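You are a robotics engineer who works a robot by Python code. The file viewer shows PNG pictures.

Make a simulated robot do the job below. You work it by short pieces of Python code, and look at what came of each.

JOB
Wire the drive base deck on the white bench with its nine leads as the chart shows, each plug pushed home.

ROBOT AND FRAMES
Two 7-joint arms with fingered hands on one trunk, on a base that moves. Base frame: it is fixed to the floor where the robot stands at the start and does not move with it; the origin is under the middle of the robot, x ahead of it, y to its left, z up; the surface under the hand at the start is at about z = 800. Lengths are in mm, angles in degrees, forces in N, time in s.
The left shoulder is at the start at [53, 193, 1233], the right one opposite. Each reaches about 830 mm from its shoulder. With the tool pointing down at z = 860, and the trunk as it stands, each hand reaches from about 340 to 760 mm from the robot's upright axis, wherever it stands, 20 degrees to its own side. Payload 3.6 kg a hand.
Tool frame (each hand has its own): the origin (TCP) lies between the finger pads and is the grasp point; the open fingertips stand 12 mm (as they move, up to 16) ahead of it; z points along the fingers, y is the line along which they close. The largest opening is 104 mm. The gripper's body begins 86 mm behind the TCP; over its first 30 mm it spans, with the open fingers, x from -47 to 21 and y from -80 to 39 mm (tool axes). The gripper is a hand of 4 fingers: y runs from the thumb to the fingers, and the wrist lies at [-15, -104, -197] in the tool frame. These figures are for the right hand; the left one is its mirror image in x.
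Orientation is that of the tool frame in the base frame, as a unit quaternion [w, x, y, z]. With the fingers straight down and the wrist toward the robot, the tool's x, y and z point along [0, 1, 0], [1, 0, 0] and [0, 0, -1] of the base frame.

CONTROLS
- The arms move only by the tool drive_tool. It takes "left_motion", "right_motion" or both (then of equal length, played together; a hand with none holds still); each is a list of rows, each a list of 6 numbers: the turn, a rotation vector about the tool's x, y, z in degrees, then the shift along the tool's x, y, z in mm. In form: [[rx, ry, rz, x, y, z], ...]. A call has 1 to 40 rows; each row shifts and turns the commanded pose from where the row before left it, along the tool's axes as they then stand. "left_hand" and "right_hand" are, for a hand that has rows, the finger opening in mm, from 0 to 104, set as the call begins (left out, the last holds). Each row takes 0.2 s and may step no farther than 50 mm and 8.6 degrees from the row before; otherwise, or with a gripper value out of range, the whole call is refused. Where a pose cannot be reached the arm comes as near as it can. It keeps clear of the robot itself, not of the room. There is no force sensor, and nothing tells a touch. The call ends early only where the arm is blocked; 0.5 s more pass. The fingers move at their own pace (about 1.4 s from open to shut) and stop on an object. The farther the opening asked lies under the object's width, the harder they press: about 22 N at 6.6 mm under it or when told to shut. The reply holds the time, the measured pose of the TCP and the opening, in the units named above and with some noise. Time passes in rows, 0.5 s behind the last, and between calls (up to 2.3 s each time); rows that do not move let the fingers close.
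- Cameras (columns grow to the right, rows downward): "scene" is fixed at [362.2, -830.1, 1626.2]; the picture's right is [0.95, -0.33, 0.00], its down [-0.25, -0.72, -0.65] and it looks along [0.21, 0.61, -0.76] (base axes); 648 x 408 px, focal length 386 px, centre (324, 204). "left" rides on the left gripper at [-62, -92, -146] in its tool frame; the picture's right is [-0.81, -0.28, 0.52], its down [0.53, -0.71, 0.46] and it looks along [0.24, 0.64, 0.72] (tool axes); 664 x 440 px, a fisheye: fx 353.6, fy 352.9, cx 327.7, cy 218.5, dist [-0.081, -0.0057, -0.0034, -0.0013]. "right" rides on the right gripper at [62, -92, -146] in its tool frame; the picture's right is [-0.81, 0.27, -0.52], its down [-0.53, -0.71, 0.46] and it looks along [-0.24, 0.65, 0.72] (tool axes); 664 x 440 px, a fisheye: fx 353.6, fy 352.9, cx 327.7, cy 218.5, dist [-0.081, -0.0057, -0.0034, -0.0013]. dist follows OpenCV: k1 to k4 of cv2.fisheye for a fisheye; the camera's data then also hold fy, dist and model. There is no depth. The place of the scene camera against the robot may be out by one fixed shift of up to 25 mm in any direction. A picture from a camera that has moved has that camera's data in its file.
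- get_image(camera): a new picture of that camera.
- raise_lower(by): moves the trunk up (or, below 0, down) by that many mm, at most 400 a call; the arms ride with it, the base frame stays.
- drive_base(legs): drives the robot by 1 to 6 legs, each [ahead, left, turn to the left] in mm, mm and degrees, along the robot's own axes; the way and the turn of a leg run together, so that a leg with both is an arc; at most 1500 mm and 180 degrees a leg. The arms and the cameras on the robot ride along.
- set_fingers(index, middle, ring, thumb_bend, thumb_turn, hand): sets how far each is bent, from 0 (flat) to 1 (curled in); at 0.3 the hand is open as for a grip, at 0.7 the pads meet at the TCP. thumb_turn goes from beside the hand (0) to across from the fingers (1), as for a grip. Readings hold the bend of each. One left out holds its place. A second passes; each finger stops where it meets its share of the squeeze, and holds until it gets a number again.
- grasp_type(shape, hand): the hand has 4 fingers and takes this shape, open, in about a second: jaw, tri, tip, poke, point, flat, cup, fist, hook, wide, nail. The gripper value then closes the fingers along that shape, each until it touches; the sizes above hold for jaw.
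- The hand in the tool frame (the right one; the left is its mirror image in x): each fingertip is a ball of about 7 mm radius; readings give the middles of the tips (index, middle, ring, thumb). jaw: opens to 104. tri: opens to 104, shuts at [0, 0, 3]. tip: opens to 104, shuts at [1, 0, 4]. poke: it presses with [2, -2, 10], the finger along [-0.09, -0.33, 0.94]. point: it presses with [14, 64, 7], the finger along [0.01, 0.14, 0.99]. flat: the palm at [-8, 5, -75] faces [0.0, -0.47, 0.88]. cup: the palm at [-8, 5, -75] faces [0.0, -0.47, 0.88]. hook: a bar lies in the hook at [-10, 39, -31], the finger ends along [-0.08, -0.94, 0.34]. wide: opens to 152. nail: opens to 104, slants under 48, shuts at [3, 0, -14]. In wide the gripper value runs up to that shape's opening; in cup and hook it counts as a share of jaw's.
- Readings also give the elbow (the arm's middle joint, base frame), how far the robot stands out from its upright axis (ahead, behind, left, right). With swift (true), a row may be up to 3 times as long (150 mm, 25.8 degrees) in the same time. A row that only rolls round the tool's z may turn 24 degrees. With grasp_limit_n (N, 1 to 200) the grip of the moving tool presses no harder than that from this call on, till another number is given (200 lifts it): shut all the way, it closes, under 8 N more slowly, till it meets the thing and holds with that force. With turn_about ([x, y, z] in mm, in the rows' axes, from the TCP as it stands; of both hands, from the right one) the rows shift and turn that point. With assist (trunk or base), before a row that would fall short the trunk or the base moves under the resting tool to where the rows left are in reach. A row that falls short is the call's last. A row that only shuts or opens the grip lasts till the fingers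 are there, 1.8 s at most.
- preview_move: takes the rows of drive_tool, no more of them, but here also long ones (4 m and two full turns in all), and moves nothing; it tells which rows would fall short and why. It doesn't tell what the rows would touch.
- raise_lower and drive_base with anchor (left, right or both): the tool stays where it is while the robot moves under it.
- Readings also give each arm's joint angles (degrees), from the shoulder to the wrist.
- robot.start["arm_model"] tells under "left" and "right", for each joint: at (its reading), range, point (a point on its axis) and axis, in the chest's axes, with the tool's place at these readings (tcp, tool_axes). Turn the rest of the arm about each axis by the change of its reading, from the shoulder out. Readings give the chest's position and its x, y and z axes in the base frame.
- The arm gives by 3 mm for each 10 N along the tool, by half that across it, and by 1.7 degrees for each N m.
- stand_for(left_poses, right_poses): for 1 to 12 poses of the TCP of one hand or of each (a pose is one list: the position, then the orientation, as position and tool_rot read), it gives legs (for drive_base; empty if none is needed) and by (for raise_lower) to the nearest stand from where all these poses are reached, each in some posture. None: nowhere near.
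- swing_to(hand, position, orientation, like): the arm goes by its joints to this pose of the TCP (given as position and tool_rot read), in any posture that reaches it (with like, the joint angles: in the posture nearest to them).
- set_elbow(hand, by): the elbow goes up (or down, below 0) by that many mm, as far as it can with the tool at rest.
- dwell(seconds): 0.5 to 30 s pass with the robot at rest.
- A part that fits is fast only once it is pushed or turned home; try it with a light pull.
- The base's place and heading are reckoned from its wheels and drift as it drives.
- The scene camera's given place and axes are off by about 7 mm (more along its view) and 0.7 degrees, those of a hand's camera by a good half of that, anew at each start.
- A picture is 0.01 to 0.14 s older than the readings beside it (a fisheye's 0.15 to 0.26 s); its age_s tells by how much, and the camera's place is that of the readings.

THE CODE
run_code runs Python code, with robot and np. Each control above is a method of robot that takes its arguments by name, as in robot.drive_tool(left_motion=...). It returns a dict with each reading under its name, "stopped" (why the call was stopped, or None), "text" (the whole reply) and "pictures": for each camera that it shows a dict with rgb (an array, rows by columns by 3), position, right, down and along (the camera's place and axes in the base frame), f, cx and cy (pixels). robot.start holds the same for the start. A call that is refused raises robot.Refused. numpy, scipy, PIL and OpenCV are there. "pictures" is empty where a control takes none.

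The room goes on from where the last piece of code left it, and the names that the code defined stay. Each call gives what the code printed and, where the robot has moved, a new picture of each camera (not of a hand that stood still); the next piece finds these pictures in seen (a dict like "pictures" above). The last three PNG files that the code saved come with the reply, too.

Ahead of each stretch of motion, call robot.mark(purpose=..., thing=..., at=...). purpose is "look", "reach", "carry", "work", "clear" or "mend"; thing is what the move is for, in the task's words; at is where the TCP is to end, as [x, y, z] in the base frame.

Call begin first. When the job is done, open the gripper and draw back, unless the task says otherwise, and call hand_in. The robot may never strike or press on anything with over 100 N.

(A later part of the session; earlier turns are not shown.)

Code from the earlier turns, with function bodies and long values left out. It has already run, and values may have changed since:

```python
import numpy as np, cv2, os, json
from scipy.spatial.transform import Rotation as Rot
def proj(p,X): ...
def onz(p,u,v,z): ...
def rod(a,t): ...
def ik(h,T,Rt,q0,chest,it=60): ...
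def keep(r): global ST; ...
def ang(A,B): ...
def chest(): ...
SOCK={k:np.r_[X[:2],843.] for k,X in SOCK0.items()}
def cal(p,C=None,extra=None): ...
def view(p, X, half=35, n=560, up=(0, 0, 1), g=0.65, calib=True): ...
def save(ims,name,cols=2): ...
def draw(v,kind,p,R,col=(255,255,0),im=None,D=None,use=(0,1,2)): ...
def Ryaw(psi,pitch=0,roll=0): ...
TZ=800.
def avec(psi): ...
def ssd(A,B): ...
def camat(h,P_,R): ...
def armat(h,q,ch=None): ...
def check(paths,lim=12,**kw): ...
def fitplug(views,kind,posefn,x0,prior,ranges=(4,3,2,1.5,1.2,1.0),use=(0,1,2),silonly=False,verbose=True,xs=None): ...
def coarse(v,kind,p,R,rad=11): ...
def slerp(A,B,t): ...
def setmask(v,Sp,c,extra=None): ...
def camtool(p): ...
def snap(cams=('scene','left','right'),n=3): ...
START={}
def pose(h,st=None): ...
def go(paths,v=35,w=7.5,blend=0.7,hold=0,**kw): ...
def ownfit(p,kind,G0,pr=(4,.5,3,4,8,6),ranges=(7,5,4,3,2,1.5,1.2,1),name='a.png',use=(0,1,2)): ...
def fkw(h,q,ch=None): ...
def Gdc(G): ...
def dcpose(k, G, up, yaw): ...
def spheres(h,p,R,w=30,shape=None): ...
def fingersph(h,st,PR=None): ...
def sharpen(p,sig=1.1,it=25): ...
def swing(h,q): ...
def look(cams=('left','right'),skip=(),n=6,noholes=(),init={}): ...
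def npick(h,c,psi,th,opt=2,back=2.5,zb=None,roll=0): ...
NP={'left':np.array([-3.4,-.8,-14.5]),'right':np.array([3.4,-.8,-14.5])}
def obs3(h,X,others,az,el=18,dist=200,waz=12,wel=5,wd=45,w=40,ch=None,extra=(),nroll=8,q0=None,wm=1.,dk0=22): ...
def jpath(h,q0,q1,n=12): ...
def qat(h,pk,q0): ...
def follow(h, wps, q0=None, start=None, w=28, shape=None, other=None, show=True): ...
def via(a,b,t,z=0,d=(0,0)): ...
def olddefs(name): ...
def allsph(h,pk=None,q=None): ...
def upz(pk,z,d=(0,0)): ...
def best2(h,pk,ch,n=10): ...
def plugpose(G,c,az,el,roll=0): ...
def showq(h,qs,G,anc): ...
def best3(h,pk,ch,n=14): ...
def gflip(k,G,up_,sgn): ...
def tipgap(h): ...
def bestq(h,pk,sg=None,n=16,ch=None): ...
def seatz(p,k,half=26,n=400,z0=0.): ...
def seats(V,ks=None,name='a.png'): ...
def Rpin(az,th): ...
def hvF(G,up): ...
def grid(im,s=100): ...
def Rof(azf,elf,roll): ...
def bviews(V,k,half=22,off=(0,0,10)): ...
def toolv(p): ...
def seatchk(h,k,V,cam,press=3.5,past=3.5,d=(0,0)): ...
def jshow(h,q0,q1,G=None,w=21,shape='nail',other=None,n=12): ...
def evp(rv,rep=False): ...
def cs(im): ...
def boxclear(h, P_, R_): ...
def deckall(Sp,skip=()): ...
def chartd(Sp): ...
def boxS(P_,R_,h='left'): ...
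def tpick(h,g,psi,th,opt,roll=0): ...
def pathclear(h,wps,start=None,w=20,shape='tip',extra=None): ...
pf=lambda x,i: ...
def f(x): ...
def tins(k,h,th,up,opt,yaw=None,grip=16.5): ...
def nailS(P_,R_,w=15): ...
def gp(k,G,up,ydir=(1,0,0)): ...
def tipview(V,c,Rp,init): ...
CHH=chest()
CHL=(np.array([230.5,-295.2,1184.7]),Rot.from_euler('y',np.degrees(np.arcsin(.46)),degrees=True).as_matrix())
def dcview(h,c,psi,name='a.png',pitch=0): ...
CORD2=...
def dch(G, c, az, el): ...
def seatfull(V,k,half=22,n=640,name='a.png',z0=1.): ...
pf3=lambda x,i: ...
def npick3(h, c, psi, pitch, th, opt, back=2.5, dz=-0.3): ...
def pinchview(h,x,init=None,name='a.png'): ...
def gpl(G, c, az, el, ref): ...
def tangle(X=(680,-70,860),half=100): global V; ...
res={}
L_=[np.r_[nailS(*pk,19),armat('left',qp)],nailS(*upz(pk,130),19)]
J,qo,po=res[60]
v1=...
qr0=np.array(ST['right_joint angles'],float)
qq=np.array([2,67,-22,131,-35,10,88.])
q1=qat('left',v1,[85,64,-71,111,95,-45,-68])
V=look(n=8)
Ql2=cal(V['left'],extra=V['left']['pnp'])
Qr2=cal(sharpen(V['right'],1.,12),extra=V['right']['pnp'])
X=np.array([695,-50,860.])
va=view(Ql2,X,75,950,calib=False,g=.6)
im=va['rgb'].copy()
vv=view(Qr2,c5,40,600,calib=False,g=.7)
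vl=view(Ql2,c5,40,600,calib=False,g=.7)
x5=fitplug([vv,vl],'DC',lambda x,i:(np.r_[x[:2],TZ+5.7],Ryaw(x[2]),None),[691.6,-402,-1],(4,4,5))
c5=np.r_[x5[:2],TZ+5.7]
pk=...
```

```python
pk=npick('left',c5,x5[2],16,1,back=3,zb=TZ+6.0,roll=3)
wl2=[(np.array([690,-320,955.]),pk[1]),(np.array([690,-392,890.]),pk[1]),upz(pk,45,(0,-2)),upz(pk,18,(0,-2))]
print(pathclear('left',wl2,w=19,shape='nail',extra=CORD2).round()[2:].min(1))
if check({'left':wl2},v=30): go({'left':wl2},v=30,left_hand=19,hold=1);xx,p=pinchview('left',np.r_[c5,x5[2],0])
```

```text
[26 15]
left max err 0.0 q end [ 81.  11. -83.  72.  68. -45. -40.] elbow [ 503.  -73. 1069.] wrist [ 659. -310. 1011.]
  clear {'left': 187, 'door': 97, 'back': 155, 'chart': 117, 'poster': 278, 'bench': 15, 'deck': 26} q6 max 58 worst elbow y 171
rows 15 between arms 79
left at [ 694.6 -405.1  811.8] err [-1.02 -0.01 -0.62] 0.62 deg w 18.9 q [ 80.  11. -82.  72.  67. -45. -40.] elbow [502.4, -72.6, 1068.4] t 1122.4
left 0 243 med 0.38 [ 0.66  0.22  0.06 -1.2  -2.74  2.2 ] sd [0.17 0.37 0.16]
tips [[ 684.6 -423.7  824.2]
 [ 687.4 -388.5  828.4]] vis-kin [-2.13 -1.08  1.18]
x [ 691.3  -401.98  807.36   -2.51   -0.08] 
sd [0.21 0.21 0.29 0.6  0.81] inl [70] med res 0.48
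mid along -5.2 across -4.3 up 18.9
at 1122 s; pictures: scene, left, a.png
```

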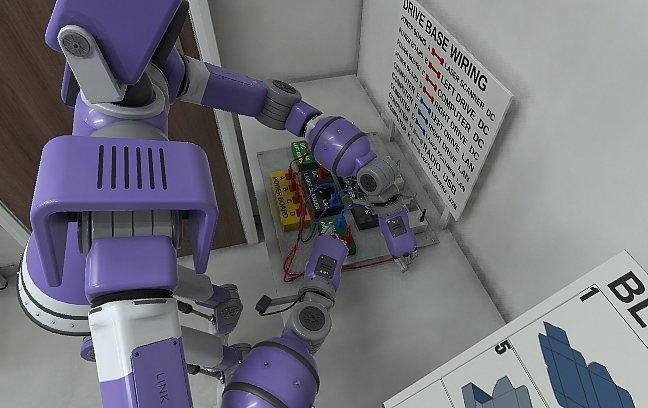

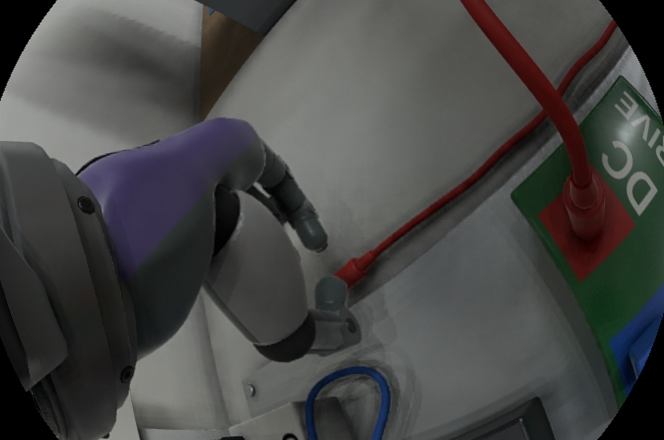

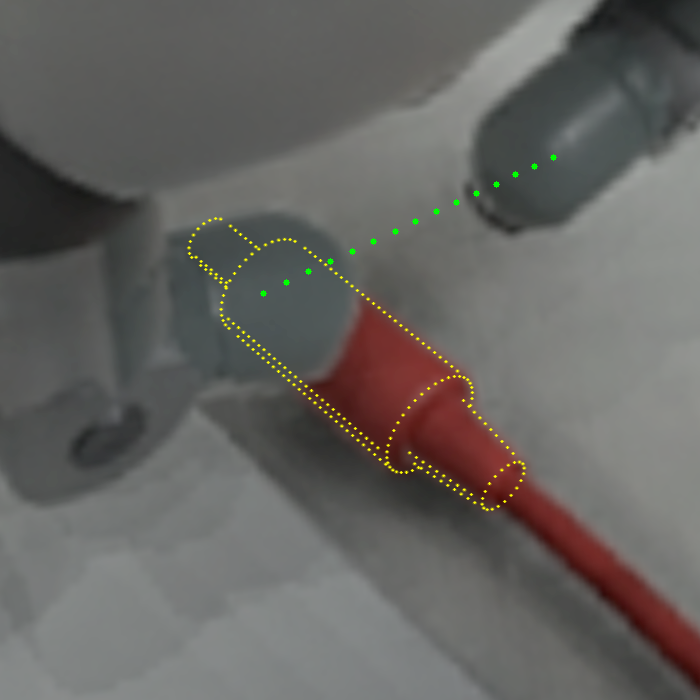

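```python
P_,R_=pose('left');g_=P_+R_@NP['left'];dR=rod(avec(-2),np.radians(-3));P2=g_+dR@(P_-g_);R2_=dR@R_
go({'left':[(P2+[2.2,-0.5,-10],R2_),(P2+[2.2,-1.0,-15.5],R2_),(P2+[2.2,-5,-19.0],R2_)]},v=4,hold=1)
xx,p=pinchview('left',xx+[0,-3,0,0,0],p['pnp'])
```

```text
left at [ 696.8 -409.3  797.6] err [-0.99  1.47  4.15] 0.52 deg w 18.8 q [ 78.  10. -81.  68.  71. -42. -46.] elbow [496.4, -78.5, 1058.2] t 1124.3
left 0 199 med 0.36 [ 0.22  0.25 -0.05 -1.55 -2.    1.38] sd [0.13 0.35 0.25]
tips [[ 686.6 -427.8  810.1]
 [ 688.8 -393.7  813.7]] vis-kin [-2.41 -1.76  0.2 ]
x [ 690.87 -405.12  807.44   -7.21   -0.79] 
sd [0.22 0.24 0.29 0.54 0.69] inl [67] med res 0.38
mid along -2.4 across -6.0 up 4.5
at 1124 s; pictures: scene, left, a.png
```

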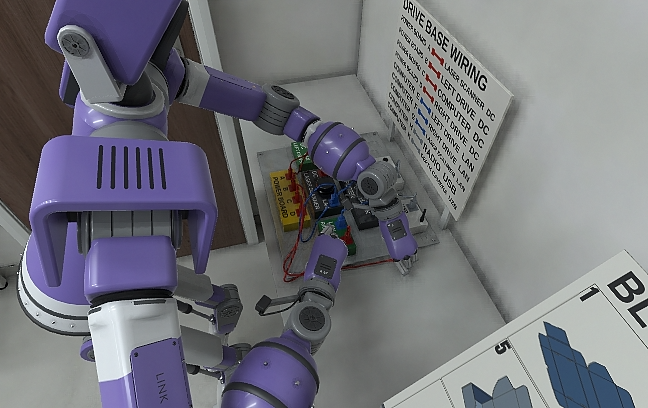

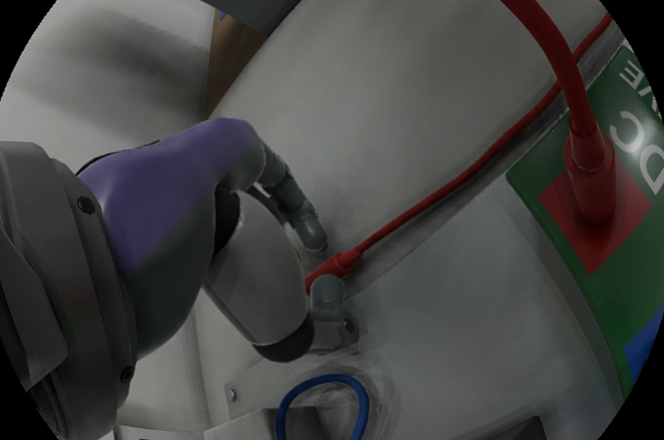

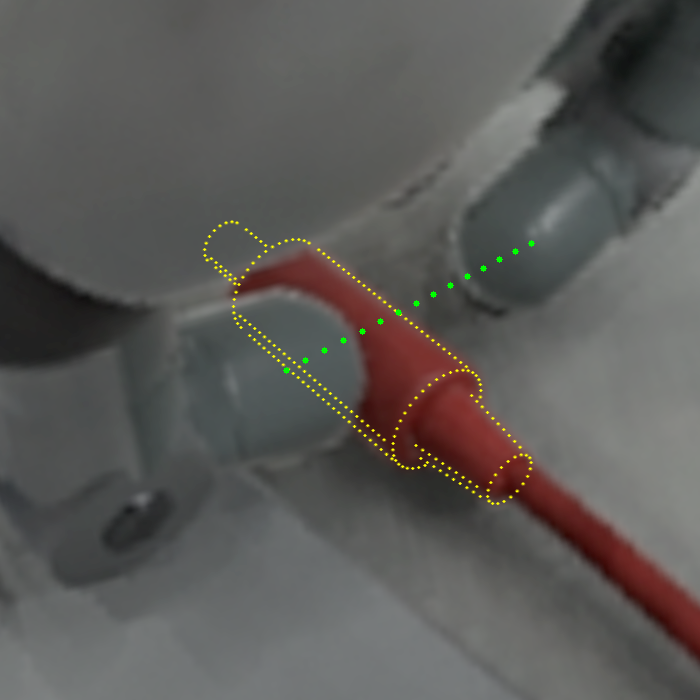

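```python
robot.mark(purpose='work',thing='slide the red DC plug clear of the plate edge',at=[697,-432,795])
P_,R_=pose('left');g_=P_+R_@NP['left'];dR=Ryaw(-9);P2=g_+dR@(P_-g_)
go({'left':[(P_+[0,-2,3.2],R_),(P2+[-1,-23,3.2],dR@R_)]},v=5,hold=1)
xx,p=pinchview('left',xx+[-1,-21,0,-6,0],p['pnp'])
```

```text
left at [ 695.4 -433.7  797.2] err [-1.14  1.19  0.55] 0.22 deg w 18.8 q [ 78.   4. -80.  60.  80. -45. -62.] elbow [499.3, -107.1, 1060.4] t 1126.2
left 0 162 med 0.34 [-0.51 -1.08  0.48 -3.47 -1.07  0.78] sd [0.34 0.44 0.21]
tips [[ 683.9 -450.7  813.2]
 [ 690.7 -416.2  814.5]] vis-kin [-1.07 -1.72  3.65]
x [ 691.39 -428.59  807.46  -10.77   -0.59] 
sd [0.29 0.33 0.3  0.99 0.92] inl [24] med res 0.31
mid along -3.1 across -5.5 up 6.4
at 1126 s; pictures: scene, left, a.png
```

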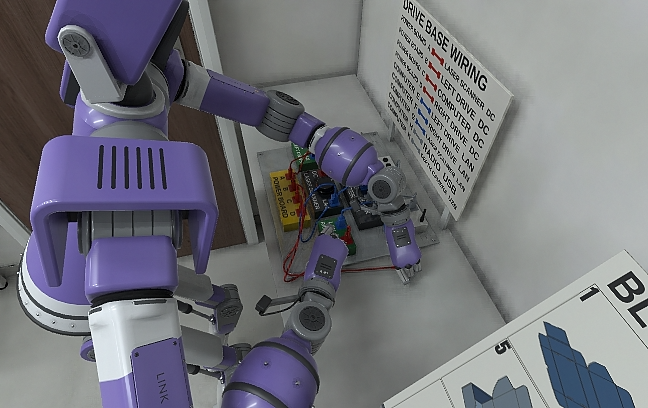

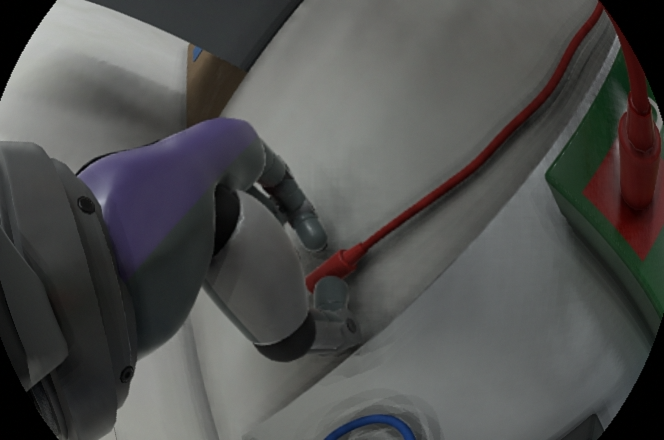

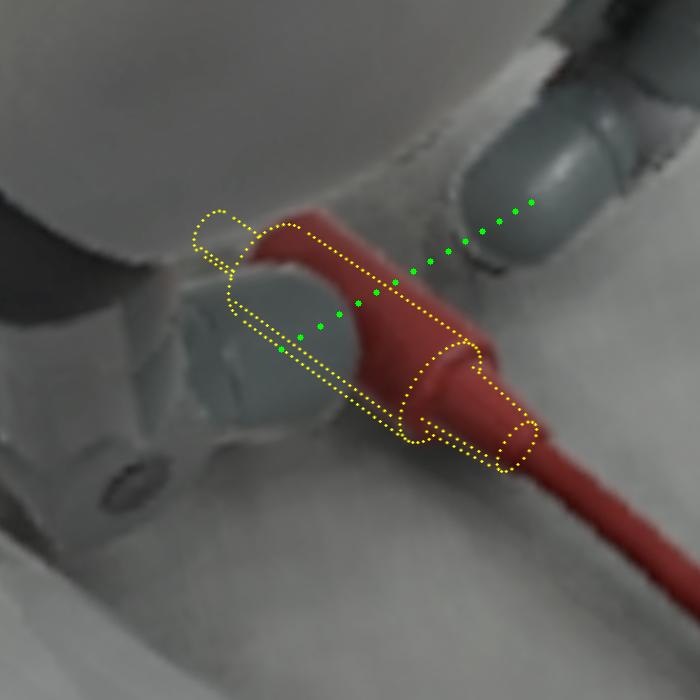

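```python
robot.mark(purpose='reach',thing='free red DC plug of lead C',at=[696,-434,793])
P_,R_=pose('left');go({'left':[(P_+[0.3,0.5,-4.6],R_)]},v=3,hold=1)
W=snap(('left',),8);Pv,Rv=camtool(W['left']);F=np.array(ST['left_fingertips']);tips=[Pv+Rv@F[i] for i in (0,3)];print(np.round(tips,1))
v=view(W['left'],xx[:3],35,700,g=.7);setmask(v,fingersph('left',W['left']['st'],(Pv,Rv)),xx[:3]);c_=onz(v,*coarse(v,'DC',xx[:3],Ryaw(-12),6),TZ+5.7)
xx=fitplug([v],'DC',pf3,np.r_[c_,-12,0],(3,3,.3,5,1));im=draw(v,'DC',*pf3(xx,0)[:2])
for t in np.linspace(0,1,15): u=proj(v,tips[0]*t+tips[1]*(1-t));cv2.circle(im,(int(u[0]),int(u[1])),3,(0,255,0),-1)
save([im],'a.png',1);m=(tips[0]+tips[1])/2-xx[:3];print('mid along %.1f across %.1f up %.1f'%(m@avec(xx[3]),m@avec(xx[3]+90),m[2]))
```

```text
left at [ 694.9 -435.7  795.7] err [-1.94 -1.31  3.65] 0.16 deg w 18.9 q [ 78.   4. -79.  59.  80. -45. -63.] elbow [497.1, -108.9, 1055.7] t 1127.5
[[ 684.9 -449.3  807.8]
 [ 692.9 -416.1  809. ]]
x [ 688.82 -428.01  807.21  -16.12    0.12] 
sd [0.21 0.28 0.29 0.64 0.79] inl [73] med res 0.45
mid along 1.4 across -4.5 up 1.2
at 1128 s; pictures: scene, a.png
```

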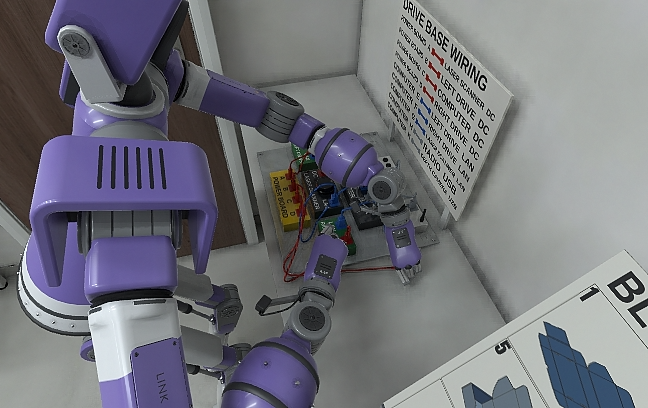

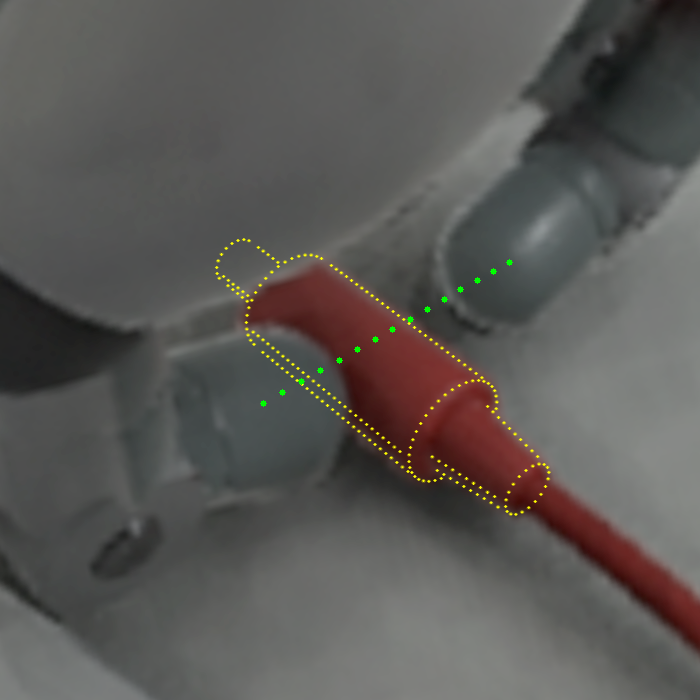

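```python
P_,R_=pose('left');g_=P_+R_@NP['left'];dR=Ryaw(-4);P2=g_+dR@(P_-g_);d=-4.2*avec(-16)+1.5*avec(74)
go({'left':[(P_+[0,0,3.0],R_),(P2+d+[0,0,3.0],dR@R_),(P2+d+[0,0,1.6],dR@R_)]},v=3,w=3,hold=1)
W=dcview('left',xx[:3],xx[3]);print(ST['left_fingertips'])
```

```text
left at [ 690.4 -431.1  795.1] err [-2.65  1.17  1.45] 0.17 deg w 20.1 q [ 78.   4. -78.  59.  83. -47. -69.] elbow [499.5, -108.4, 1057.9] t 1129.0
tips [array([ 679.4, -448. ,  809.3]), array([ 689.4, -413. ,  809.7])]
[[-2.4, 18.3, -14.7], [8.9, -3.8, -46.5], [24.6, -7.3, -55.6], [-1.5, -18.1, -15.0]]
at 1129 s; pictures: scene, left, a.png
```

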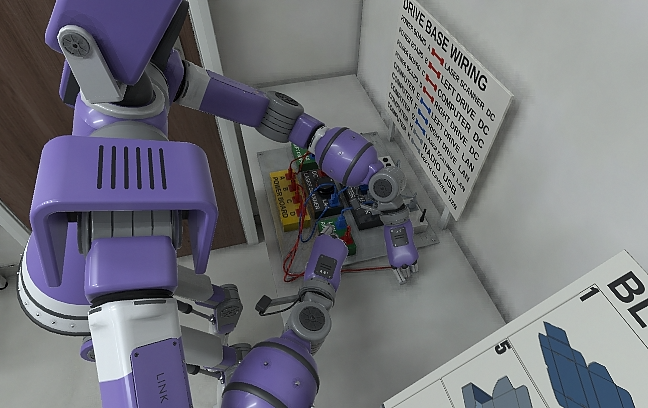

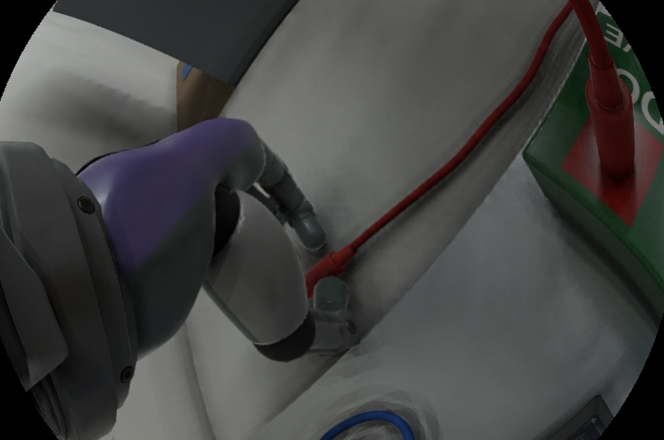

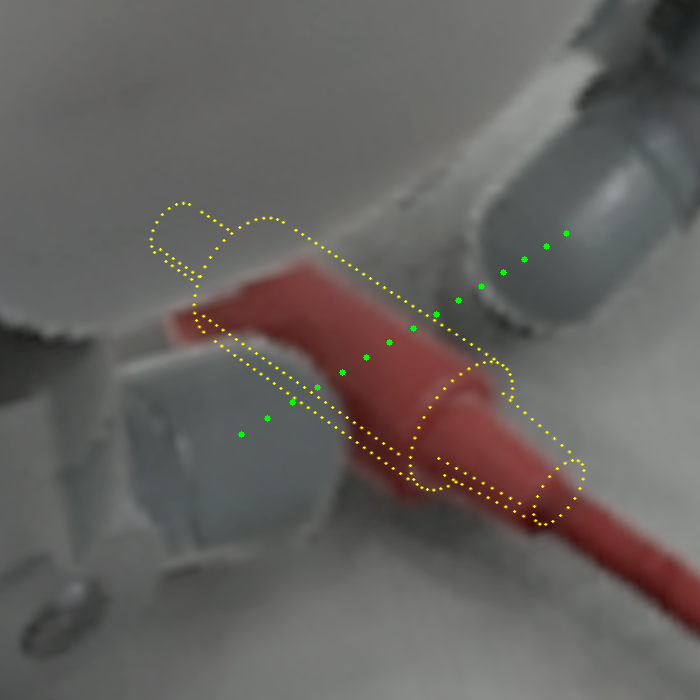

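```python
P_,R_=pose('left');go({'left':[(P_+[0.5,0,-0.8],R_)]},v=5,hold=4,left_hand=0,grasp_limit_n=200);print(tipgap('left'),ST['left_fingertips'])
if 18<tipgap('left')<25:
    robot.mark(purpose='carry',thing='red DC plug to COMPUTER DC',at=[695,-65,885])
    P_,R_=pose('left');Gk=(np.array([-0.5,-1.5,-13.]),R_.T@Ryaw(-15));go({'left':[(P_+[0,0,8],R_),(P_+[0,0,28],R_)]},v=8,hold=1);print(tipgap('left'),ST['left_fingertips'])
    G=ownfit(snap(('left',),6)['left'],'DC',Gk,pr=(3,1,1.5,4,6,1),ranges=(3,2,1.5,1.2,1));G=Gdc(G)
```

```text
left at [ 690.3 -430.9  794.7] err [-3.25  1.37  1.85] 0.37 deg w 7.0 q [ 78.   4. -78.  58.  84. -47. -70.] elbow [496.3, -110.3, 1056.3] t 1131.3
21.5 [[-3.9, 8.8, -13.8], [8.5, -4.5, -57.4], [25.2, -4.8, -64.6], [-3.6, -12.6, -16.0]]
left at [ 690.5 -432.2  820.9] err [-3.05  0.07  0.05] 0.44 deg w 6.6 q [ 81.   6. -80.  63.  84. -48. -65.] elbow [505.2, -95.0, 1072.2] t 1132.8
21.0 [[-4.9, 8.5, -13.8], [8.2, -2.9, -59.0], [25.1, -4.2, -65.5], [-1.9, -12.2, -15.7]]
x [ 0.75  0.7  -0.93 -5.49  0.4  -0.  ] 
sd [0.48 0.6  0.7  0.79 1.05 1.  ] inl [59] med res 0.48
G [ -0.04  -2.2  -11.9 ] axis [0.95 0.1  0.28] y [ 0.09 -1.    0.03]
at 1133 s; pictures: scene, left, a.png
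```

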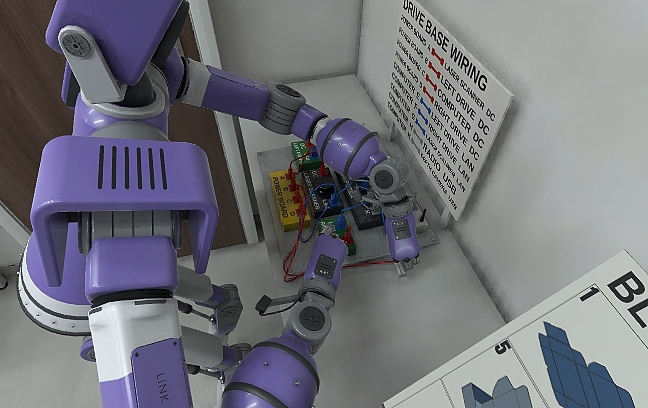

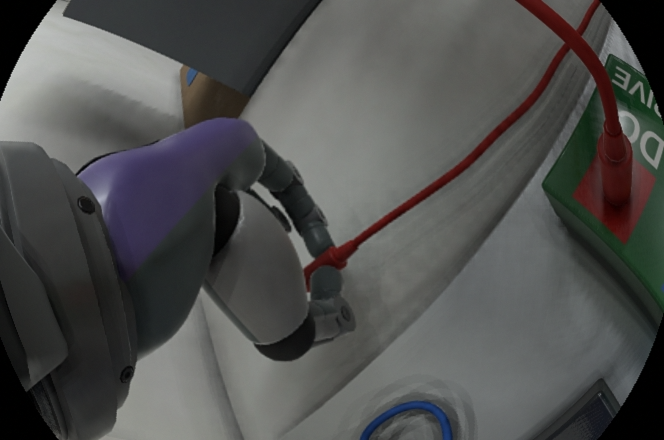

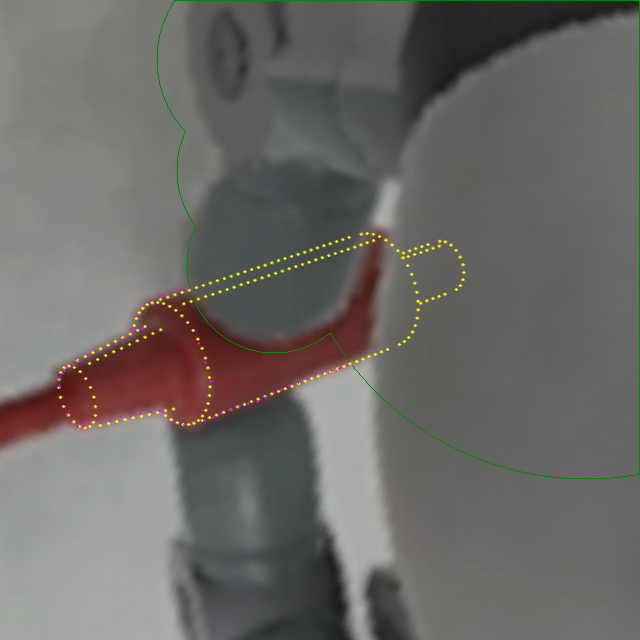

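```python
def chat(f):
    return (CHH[0]+(CHL[0]-CHH[0])*f,Rot.from_rotvec(Rot.from_matrix(CHL[1]@CHH[1].T).as_rotvec()*f).as_matrix()@CHH[1])+tuple(CHH[2:])
print(len(CHH),ang(CHH[1],CHL[1]))
for f in (1.,1.4):
  for yw in (-28,-36):
    ins=dcpose('CDC',G,-9.2,yw);hov=dcpose('CDC',G,14,yw);print(f,yw,deckall(nailS(*ins,10)),chartd(nailS(*ins,10)),best3('left',ins,chat(f),10))
ch_=chat(1.3);ins=dcpose('CDC',G,-9.2,-33);qi=ik('left',*ins,np.array([67,35,-23,40,114,-91,-27.]),ch_,60)[0];print(qi.round())
L_=[np.r_[nailS(*ins,10),armat('left',qi,ch_)],nailS(*upz(ins,40),10),np.array([[701,-52,z,5] for z in range(880,940,10)],float)]
for q0_ in ([86,7,-82,49,-20,52,35],[60,10,-60,60,20,-60,30]):
    res[str(q0_)]=obs3('right',SOCK['CDC']+[0,0,8],L_,111,el=30,dist=215,waz=4,wel=5,wd=50,w=15,ch=ch_,q0=q0_,dk0=30)
```

```text
2 5.159649373755827
1.0 -28 {'mod': (1, 7)} 80 s26 m26 c39 [70, 37, -35, 36, 125, -89, -23] e[443, 71, 1002] / s2 m2 c21 [95, 11, 119, 35, 134, 113, 128] e[521, -17, 1048]
1.0 -36 {'mod': (5, 7)} 73 none
1.4 -28 {'mod': (1, 7)} 80 s26 m26 c38 [67, 38, -24, 46, 118, -89, -16] e[430, 79, 970] / s25 m25 c64 [90, 49, -91, 46, -9, 77, 147] e[452, 112, 1042]
1.4 -36 {'mod': (5, 7)} 73 s15 m15 c27 [79, 32, -30, 27, 115, -100, -25] e[475, 53, 996] / s23 m23 c55 [97, 38, -112, 27, 4, 92, 140] e[492, 66, 1042]
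[ 74.  33. -25.  33. 113. -97. -22.]
J 1.2 az/el/d 111 30 214 uv [131. 152.] tcp [681. -66. 981.] cam [ 767. -226.  954.] q [ 98.   3. -76.  55. -36.  69.  -8.] elbow [ 548. -475. 1056.] env 34 deck 56 other 49 body 184 turn 71
J 1.3 az/el/d 111 30 232 uv [196. 214.] tcp [687. -81. 942.] cam [ 774. -241.  962.] q [103.   4. -84.  58. -43.  66.  -4.] elbow [ 556. -481. 1079.] env 38 deck 39 other 34 body 187 turn 77
J 1.2 az/el/d 111 30 215 uv [147. 187.] tcp [675. -68. 963.] cam [ 768. -226.  955.] q [100.   2. -80.  54. -38.  70.  -7.] elbow [ 551. -471. 1065.] env 35 deck 52 other 37 body 183 turn 73
J 20.0 az/el/d 115 27 214 uv [175. 305.] tcp [ 651. -103.  906.] cam [ 782. -226.  944.] q [  83.  -17.  -22.   46.   68. -112.  169.] elbow [ 506. -385. 1007.] env 26 deck 22 other 42 body 131 turn 154
J 3.2 az/el/d 110 30 202 uv [157.  80.] tcp [752. -37. 984.] cam [ 762. -217.  948.] q [ 112.   -0. -105.   51.    8.   47.  -11.] elbow [ 561. -457. 1112.] env 34 deck 49 other 40 body 173 turn 159
J 3.0 az/el/d 112 30 243 uv [164. 176.] tcp [ 650. -118.  948.] cam [ 779. -247.  969.] q [  75.   -4.  -31.   66.   87. -100.  153.] elbow [ 494. -449.  963.] env 35 deck 30 other 77 body 159 turn 141
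at 1133 s; pictures: none, as the robot has not moved
```

```python
obsC=res['[86, 7, -82, 49, -20, 52, 35]'];P_,R_=pose('left')
def dch1(G,c,az,el):
    a=np.cos(np.radians(el))*avec(az)+np.sin(np.radians(el))*np.array([0,0,-1.]);y=avec(az-90);G=Gdc(G);R=np.c_[a,y,np.cross(a,y)]@G[1].T;return np.array(c,float)-R@G[0],R
print(ang(dch1(G,(690,-430,835),-15,0)[1],R_))
wl=[dch1(G,(680,-425,920),-8,-8),dch1(G,(672,-350,995),12,-10),dch1(G,(678,-235,1010),33,0)]
oth=np.r_[spheres('right',*pose('right'),15),armat('right',np.array(ST['right_joint angles'],float))]
q,E,mg,env=follow('left',wl,w=10,shape='nail',other=oth)
if E<1 and check({'left':wl},v=22,w=6):
    go({'left':wl},v=22,w=6,hold=1);print(tipgap('left'),ST['left_fingertips'])
    W=snap(('left','right','scene'),6);X=np.array([580,-290,890.]);save([view(sharpen(W['right'],1.,12),X,170,950,g=.6)['rgb'],view(W['scene'],X,190,950)['rgb']],'a.png')
```

```text
5.507813263399225
n 11 err 0.2 margin 26 {'bench': 28, 'deck': 41} body 186 other 65 q [ 89  41 -69 118  50 -72  17] elbow [ 470.   82. 1139.]
left max err 0.1 q end [ 88.  41. -68. 118.  50. -72.  16.] elbow [ 470.   81. 1134.] wrist [ 585. -179. 1192.]
  clear {'left': 262, 'door': 181, 'back': 146, 'chart': 105, 'poster': 259, 'bench': 25, 'deck': 40} q6 max 72 worst elbow y 91
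rows 17 between arms 62
left at [ 682.  -235.   998.8] err [-0.03 -0.39  0.21] 0.43 deg w 6.6 q [ 87.  41. -67. 118.  50. -73.  15.] elbow [471.3, 81.6, 1130.9] t 1136.5
22.4 [[-3.2, 8.9, -14.4], [8.2, -2.9, -59.0], [25.1, -4.2, -65.5], [-3.0, -13.5, -14.7]]
at 1137 s; pictures: scene, left, a.png
```

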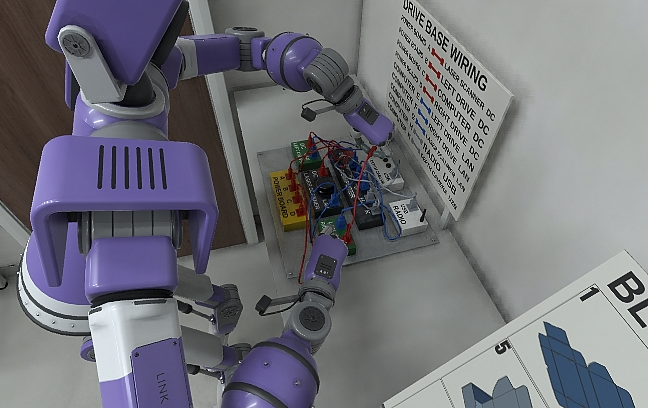

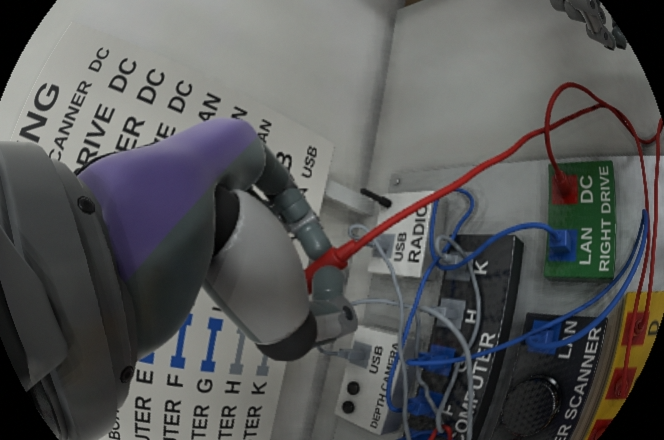

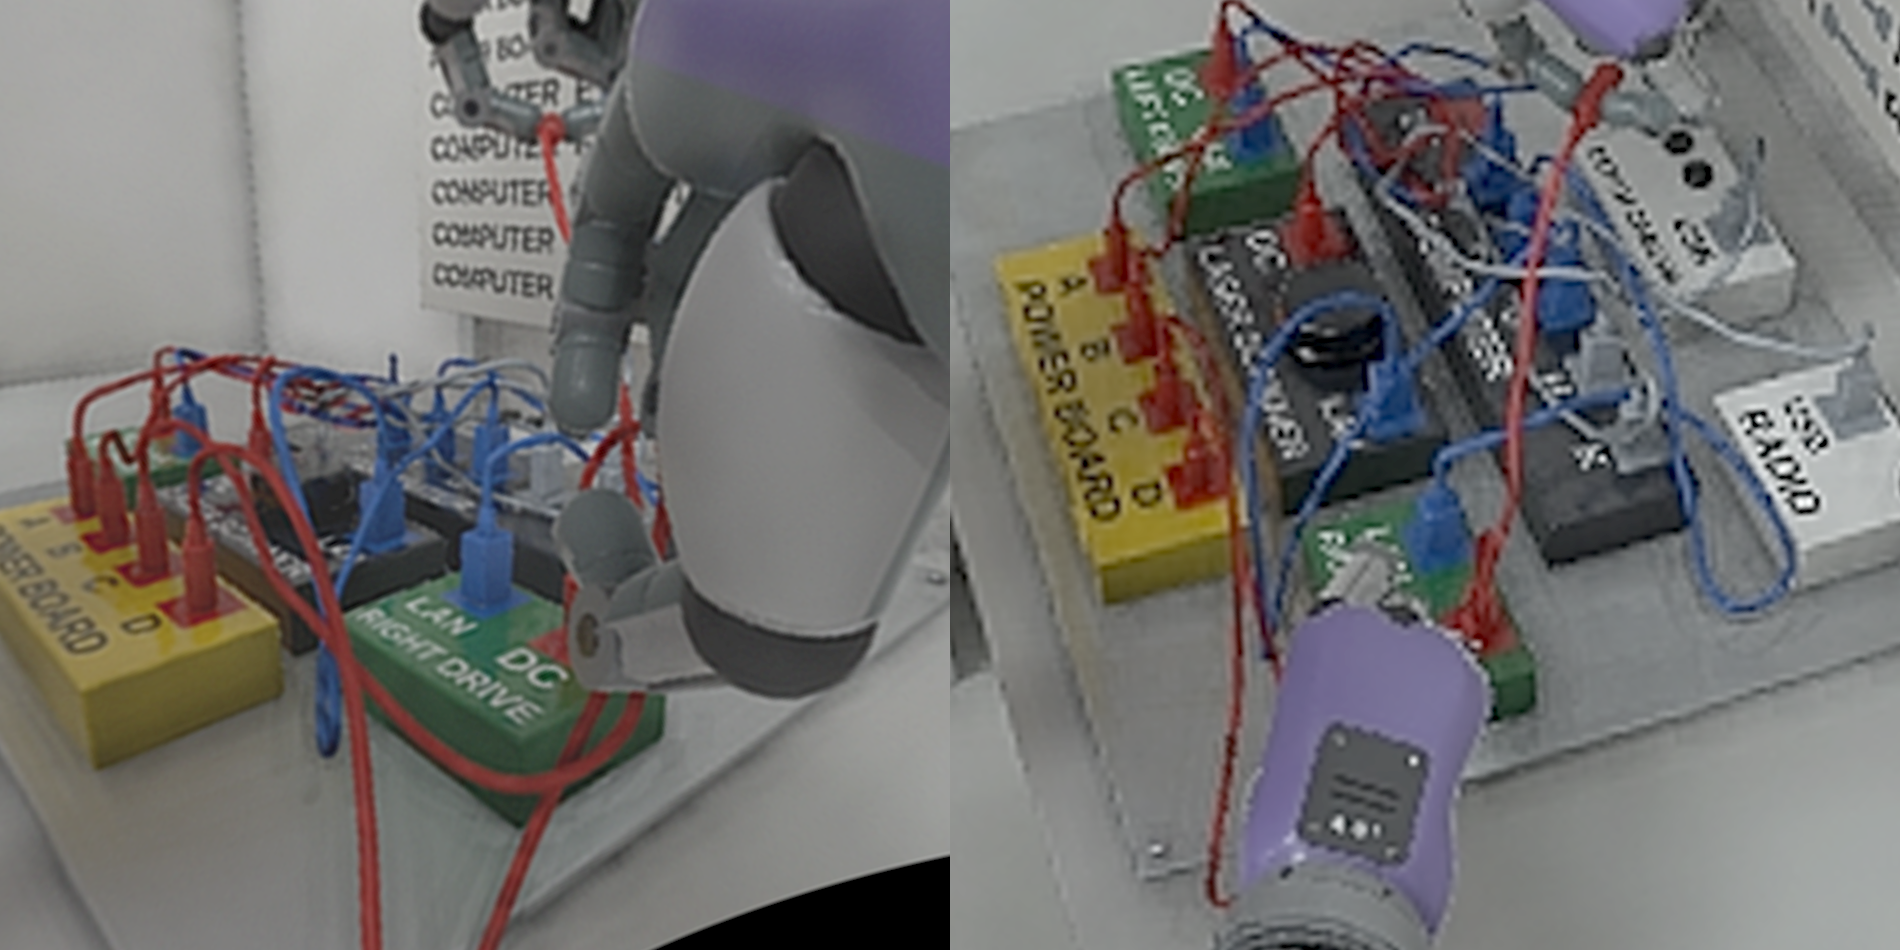

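```python
for wl in ([dch1(G,(640,-235,1060),45,0),dch1(G,(640,-170,1085),58,5)],[dch1(G,(650,-235,1060),45,8),dch1(G,(655,-165,1085),58,15)]):
    q,E,mg,env=follow('left',wl,w=10,shape='nail',other=oth)
if E<1 and mg>6 and check({'left':wl},v=16,w=6):
    go({'left':wl},v=16,w=6,hold=1);print(tipgap('left'),ST['left_fingertips'])
    W=snap(('left','right','scene'),6);X=np.array([580,-270,920.]);save([view(sharpen(W['right'],1.,12),X,190,950,g=.6)['rgb'],view(W['scene'],X,200,950)['rgb']],'a.png')
```

```text
n 6 err 0.1 margin 15 {} body 167 other 189 q [ 92  48 -57 129  55 -93  39] elbow [ 454.  110. 1163.]
n 7 err 0.0 margin 21 {} body 188 other 190 q [ 90  50 -54 122  64 -85  36] elbow [ 442.  121. 1162.]
left max err 0.3 q end [ 90.  50. -54. 122.  64. -85.  36.] elbow [ 442.  121. 1162.] wrist [ 572. -112. 1273.]
  clear {'left': 219, 'door': 132, 'back': 164, 'chart': 122, 'poster': 450, 'bench': 202, 'deck': 117} q6 max 85 worst elbow y 140
rows 11 between arms 189
left at [ 655.5 -167.1 1075. ] err [-1.36 -1.55  1.95] 0.47 deg w 6.5 q [ 89.  50. -53. 122.  64. -87.  36.] elbow [446.3, 118.9, 1156.1] t 1139.1
22.3 [[-3.2, 8.9, -14.4], [8.2, -2.9, -59.0], [25.1, -4.2, -65.5], [-1.6, -13.3, -14.8]]
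at 1140 s; pictures: scene, left, a.png
```

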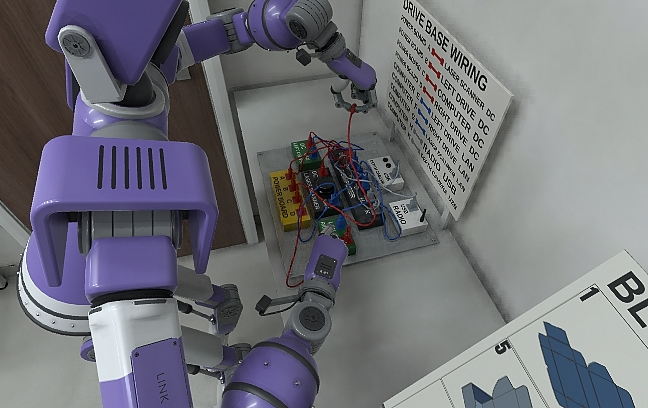

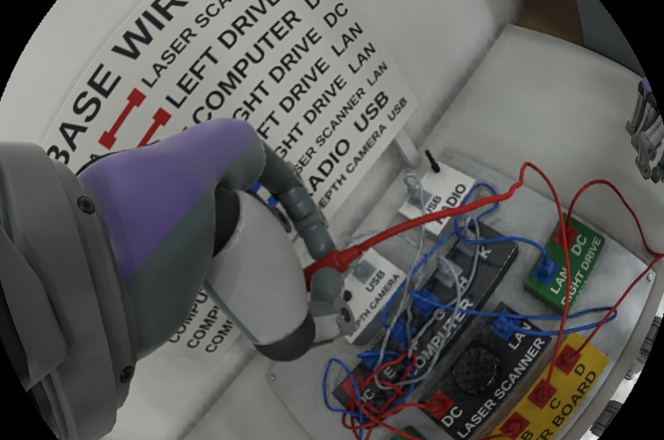

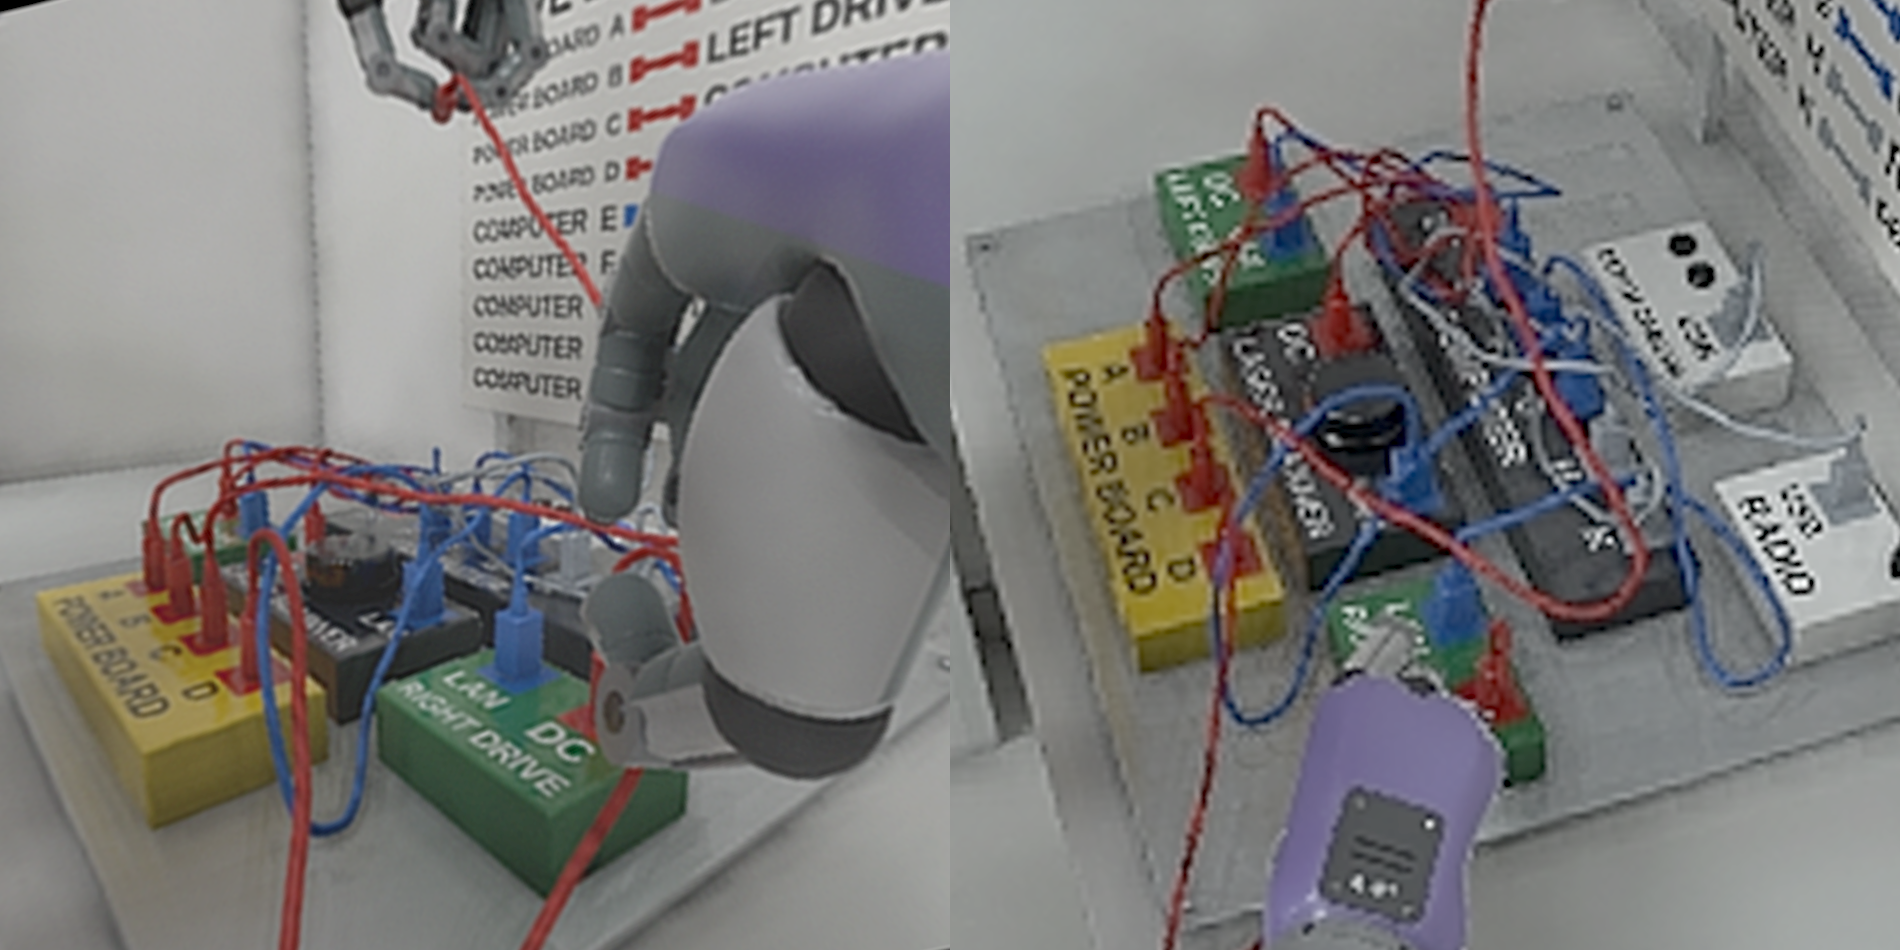

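```python
wl=[dch1(G,(690,-85,1050),57,35)]
q,E,mg,env=follow('left',wl,w=10,shape='nail',other=oth)
if E<1 and mg>6 and check({'left':wl},v=20,w=6):
    go({'left':wl},v=20,w=6)
    r=keep(robot.raise_lower(by=-65,anchor='right'));START.clear();print(r.get('stopped'),chest()[0],ST['left_position'],np.round(ST['left_joint angles']),ST['right_position'],np.round(ST['right_joint angles']),ST['right_elbow'],tipgap('left'))
    W=snap(('left',),6);Gn=ownfit(W['left'],'DC',G,pr=(3,1,1.5,4,6,1),ranges=(3,2,1.5,1.2,1))
```

```text
n 5 err 0.2 margin 23 {} body 209 other 268 q [ 79  59 -46 101  88 -72  11] elbow [ 396.  152. 1147.]
left max err 0.0 q end [ 79.  59. -45. 101.  88. -72.  11.] elbow [ 397.  152. 1147.] wrist [ 643.   23. 1226.]
  clear {'left': 191, 'door': 101, 'back': 138, 'chart': 95, 'poster': 532, 'bench': 238, 'deck': 155} q6 max 86 worst elbow y 168
rows 7 between arms 265
left at [ 689.   -89.9 1040.2] err [-0.61 -0.86  1.6 ] 0.41 deg w 5.5 q [ 80.  59. -46. 101.  88. -71.  12.] elbow [396.7, 152.7, 1151.4] t 1142.1
None [ 233.3 -294.6 1169.4] [689.5, -88.9, 975.6] [ 74.  54. -28. 105.  82. -82.  13.] [506.2, -393.0, 929.2] [ -8.  77.  -1. 144. -29.   4.  92.] [231.7, -791.1, 1085.3] 19.3
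x [ 1.49  0.31  2.37  2.05  0.46 -0.02] 
sd [0.6  0.58 0.74 0.96 1.32 1.  ] inl [46] med res 0.49
G [ 0.69 -1.75 -9.21] axis [0.95 0.13 0.27] y [-0.13  0.99 -0.04]
at 1144 s; pictures: scene, left, a.png
```

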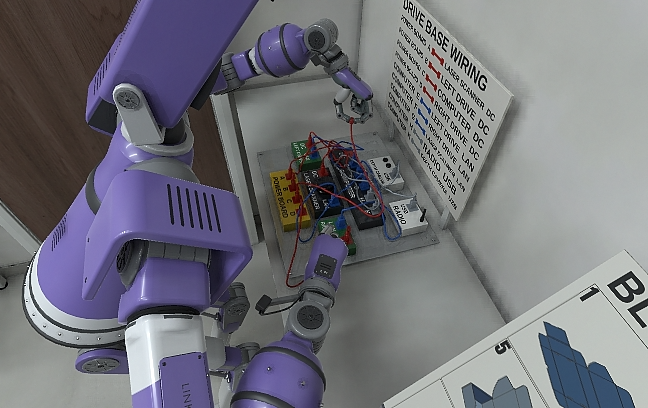

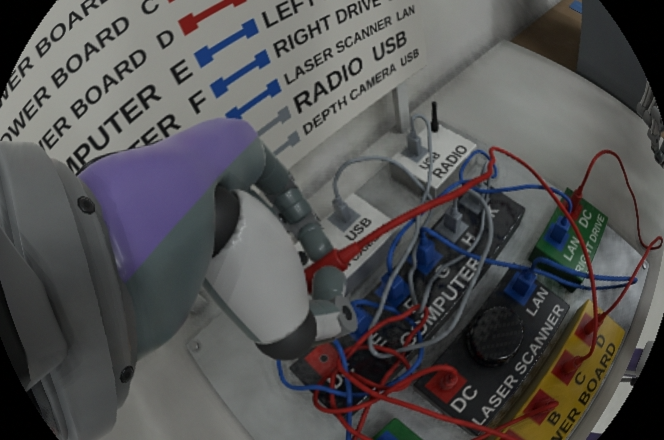

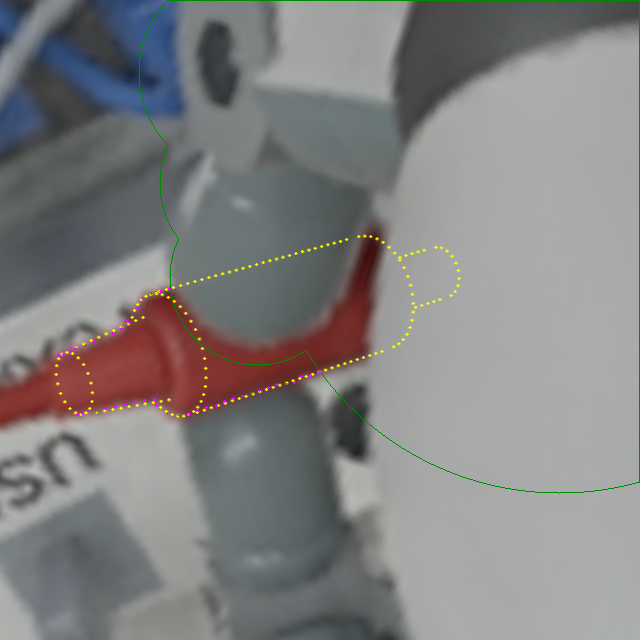

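```python
print(ST['left_fingertips'])
hov=dcpose('CDC',G,32,-33);ins=dcpose('CDC',G,-9.2,-33)
wl=[dch1(G,(700,-62,935),57,68),hov];ql,E,mg,env=follow('left',wl,w=10,shape='nail');follow('left',[ins],q0=ql,start=hov,w=10,shape='nail')
othL=np.r_[nailS(*hov,10),armat('left',ql)]
J,qo,po=obsC;qo=qat('right',po,qo);qr0=np.array(ST['right_joint angles'],float);jshow('right',qr0,qo,w=15,other=othL)
cordC=np.array([[701,-52,z,5] for z in range(900,950,10)]+[[701-80*t,-52-230*t,955-55*t*t,5] for t in np.linspace(0,1,15)],float)
print([round(ssd(spheres('right',*fkw('right',x_),15,'nail'),np.r_[CORD2,cordC])) for x_ in jpath('right',qr0,qo,12)])
```

```text
[[-3.7, 8.0, -13.7], [8.2, -2.9, -59.0], [25.1, -4.2, -65.5], [-3.0, -11.3, -14.3]]
n 10 err 0.1 margin 19 {'deck': 27} body 242 other 999 q [ 71  37 -22  46 115 -96 -13] elbow [443.  77. 988.]
n 4 err 0.1 margin 17 {'bench': 19, 'deck': -2} body 236 other 999 q [ 74  33 -25  32 113 -98 -23] elbow [461.  58. 990.]
q [100.   1. -80.  53. -38.  71.  -7.] err 0.1 elbow [ 548. -468. 1066.]
[ 507. -395.  928.] low 907  {'poster': 48} body 143 other 355
[ 570. -416.  896.] low 871  {'poster': 24} body 221 other 363
[ 623. -385.  874.] low 843  {'poster': 19, 'bench': 42, 'deck': 42} body 246 other 316
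[ 665. -309.  875.] low 808  {'poster': 26, 'bench': 6, 'deck': 21} body 228 other 235
[ 685. -211.  899.] low 809  {'poster': 39, 'bench': 7, 'deck': -18} body 220 other 147
[ 682. -124.  932.] low 851  {'bench': 49, 'deck': 8} body 205 other 74
[675. -68. 963.] low 932  {'chart': 35} body 182 other 62
[115, 107, 98, 85, 65, 43, 17, -16, -19, -17, -17, -10, 0]
at 1144 s; pictures: none, as the robot has not moved
```

```python
cur=pose('right');ex=np.r_[CORD2,cordC]
def tryr(wr):
    q,E,mg,env=follow('right',wr,w=15,shape='nail',other=othL);print('   cords',pathclear('right',wr,w=15,shape='nail',extra=ex).round()[3].astype(int).tolist())
tryr([(np.array([560,-320,1000.]),slerp(cur[1],po[1],.3)),(np.array([640,-180,1020.]),slerp(cur[1],po[1],.75)),po])
tryr([(np.array([570,-270,975.]),slerp(cur[1],po[1],.15)),(np.array([650,-140,1010.]),slerp(cur[1],po[1],.6)),po])
for pm in ((np.array([660,-110,1040.]),po[1]),(np.array([640,-130,1060.]),po[1])):
    qm=qat('right',pm,qo);jshow('right',qr0,qm,w=15,other=othL);print([round(ssd(spheres('right',*fkw('right',x_),15,'nail'),ex)) for x_ in jpath('right',qr0,qm,12)])
```

```text
n 21 err 6.3 margin 2 {'chart': 35, 'poster': -19, 'bench': 59, 'deck': 55} body 141 other 61 q [ 89  -3 -54  53 -65  81   1] elbow [ 528. -447. 1022.]
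   cords [115, 115, 114, 113, 111, 109, 107, 106, 103, 99, 95, 92, 90, 89, 86, 83, 80, 79, 78, 79, 78, 76, 74, 72, 70, 69, 68, 68, 67, 68, 67, 63, 57, 50, 42, 34, 28, 20, 13, 8, 2, 0, 0]
n 22 err 6.7 margin 2 {'chart': 35, 'poster': -53, 'deck': 37} body 135 other 61 q [ 95   0 -67  53 -52  76  -2] elbow [ 539. -460. 1043.]
   cords [115, 114, 112, 106, 97, 89, 83, 73, 64, 57, 53, 51, 51, 52, 54, 56, 52, 49, 46, 44, 42, 41, 39, 39, 39, 40, 40, 41, 39, 37, 35, 32, 29, 28, 25, 22, 19, 16, 12, 10, 8, 4, 2, 0, 0]
q [106.  13. -78.  71. -36.  68.   4.] err 0.0 elbow [ 554. -530. 1098.]
[ 507. -395.  928.] low 907  {'poster': 48} body 143 other 355
[ 564. -405.  918.] low 892  {'poster': 25} body 208 other 359
[ 614. -376.  920.] low 881  {'poster': 12} body 238 other 318
[ 652. -314.  940.] low 864  {'poster': 17} body 247 other 256
[ 670. -235.  975.] low 879  {'poster': 2} body 237 other 195
[ 668. -161. 1011.] low 929  {} body 223 other 150
[ 660. -110. 1040.] low 1010  {'chart': 49} body 205 other 151
[115, 108, 100, 89, 75, 64, 53, 43, 42, 52, 58, 68, 79]
q [107.  18. -77.  81. -36.  66.   7.] err 0.1 elbow [ 550. -561. 1106.]
[ 507. -395.  928.] low 907  {'poster': 48} body 143 other 355
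[ 559. -400.  926.] low 900  {'poster': 26} body 200 other 357
[ 604. -371.  937.] low 896  {'poster': 12} body 230 other 320
[ 638. -314.  963.] low 886  {'poster': 18} body 245 other 269
[ 653. -243. 1000.] low 904  {'poster': -14} body 243 other 216
[ 649. -176. 1035.] low 953  {'poster': 40} body 231 other 182
[ 640. -130. 1060.] low 1030  {} body 216 other 182
[115, 109, 101, 91, 80, 70, 64, 62, 67, 73, 83, 94, 105]
at 1144 s; pictures: none, as the robot has not moved
```

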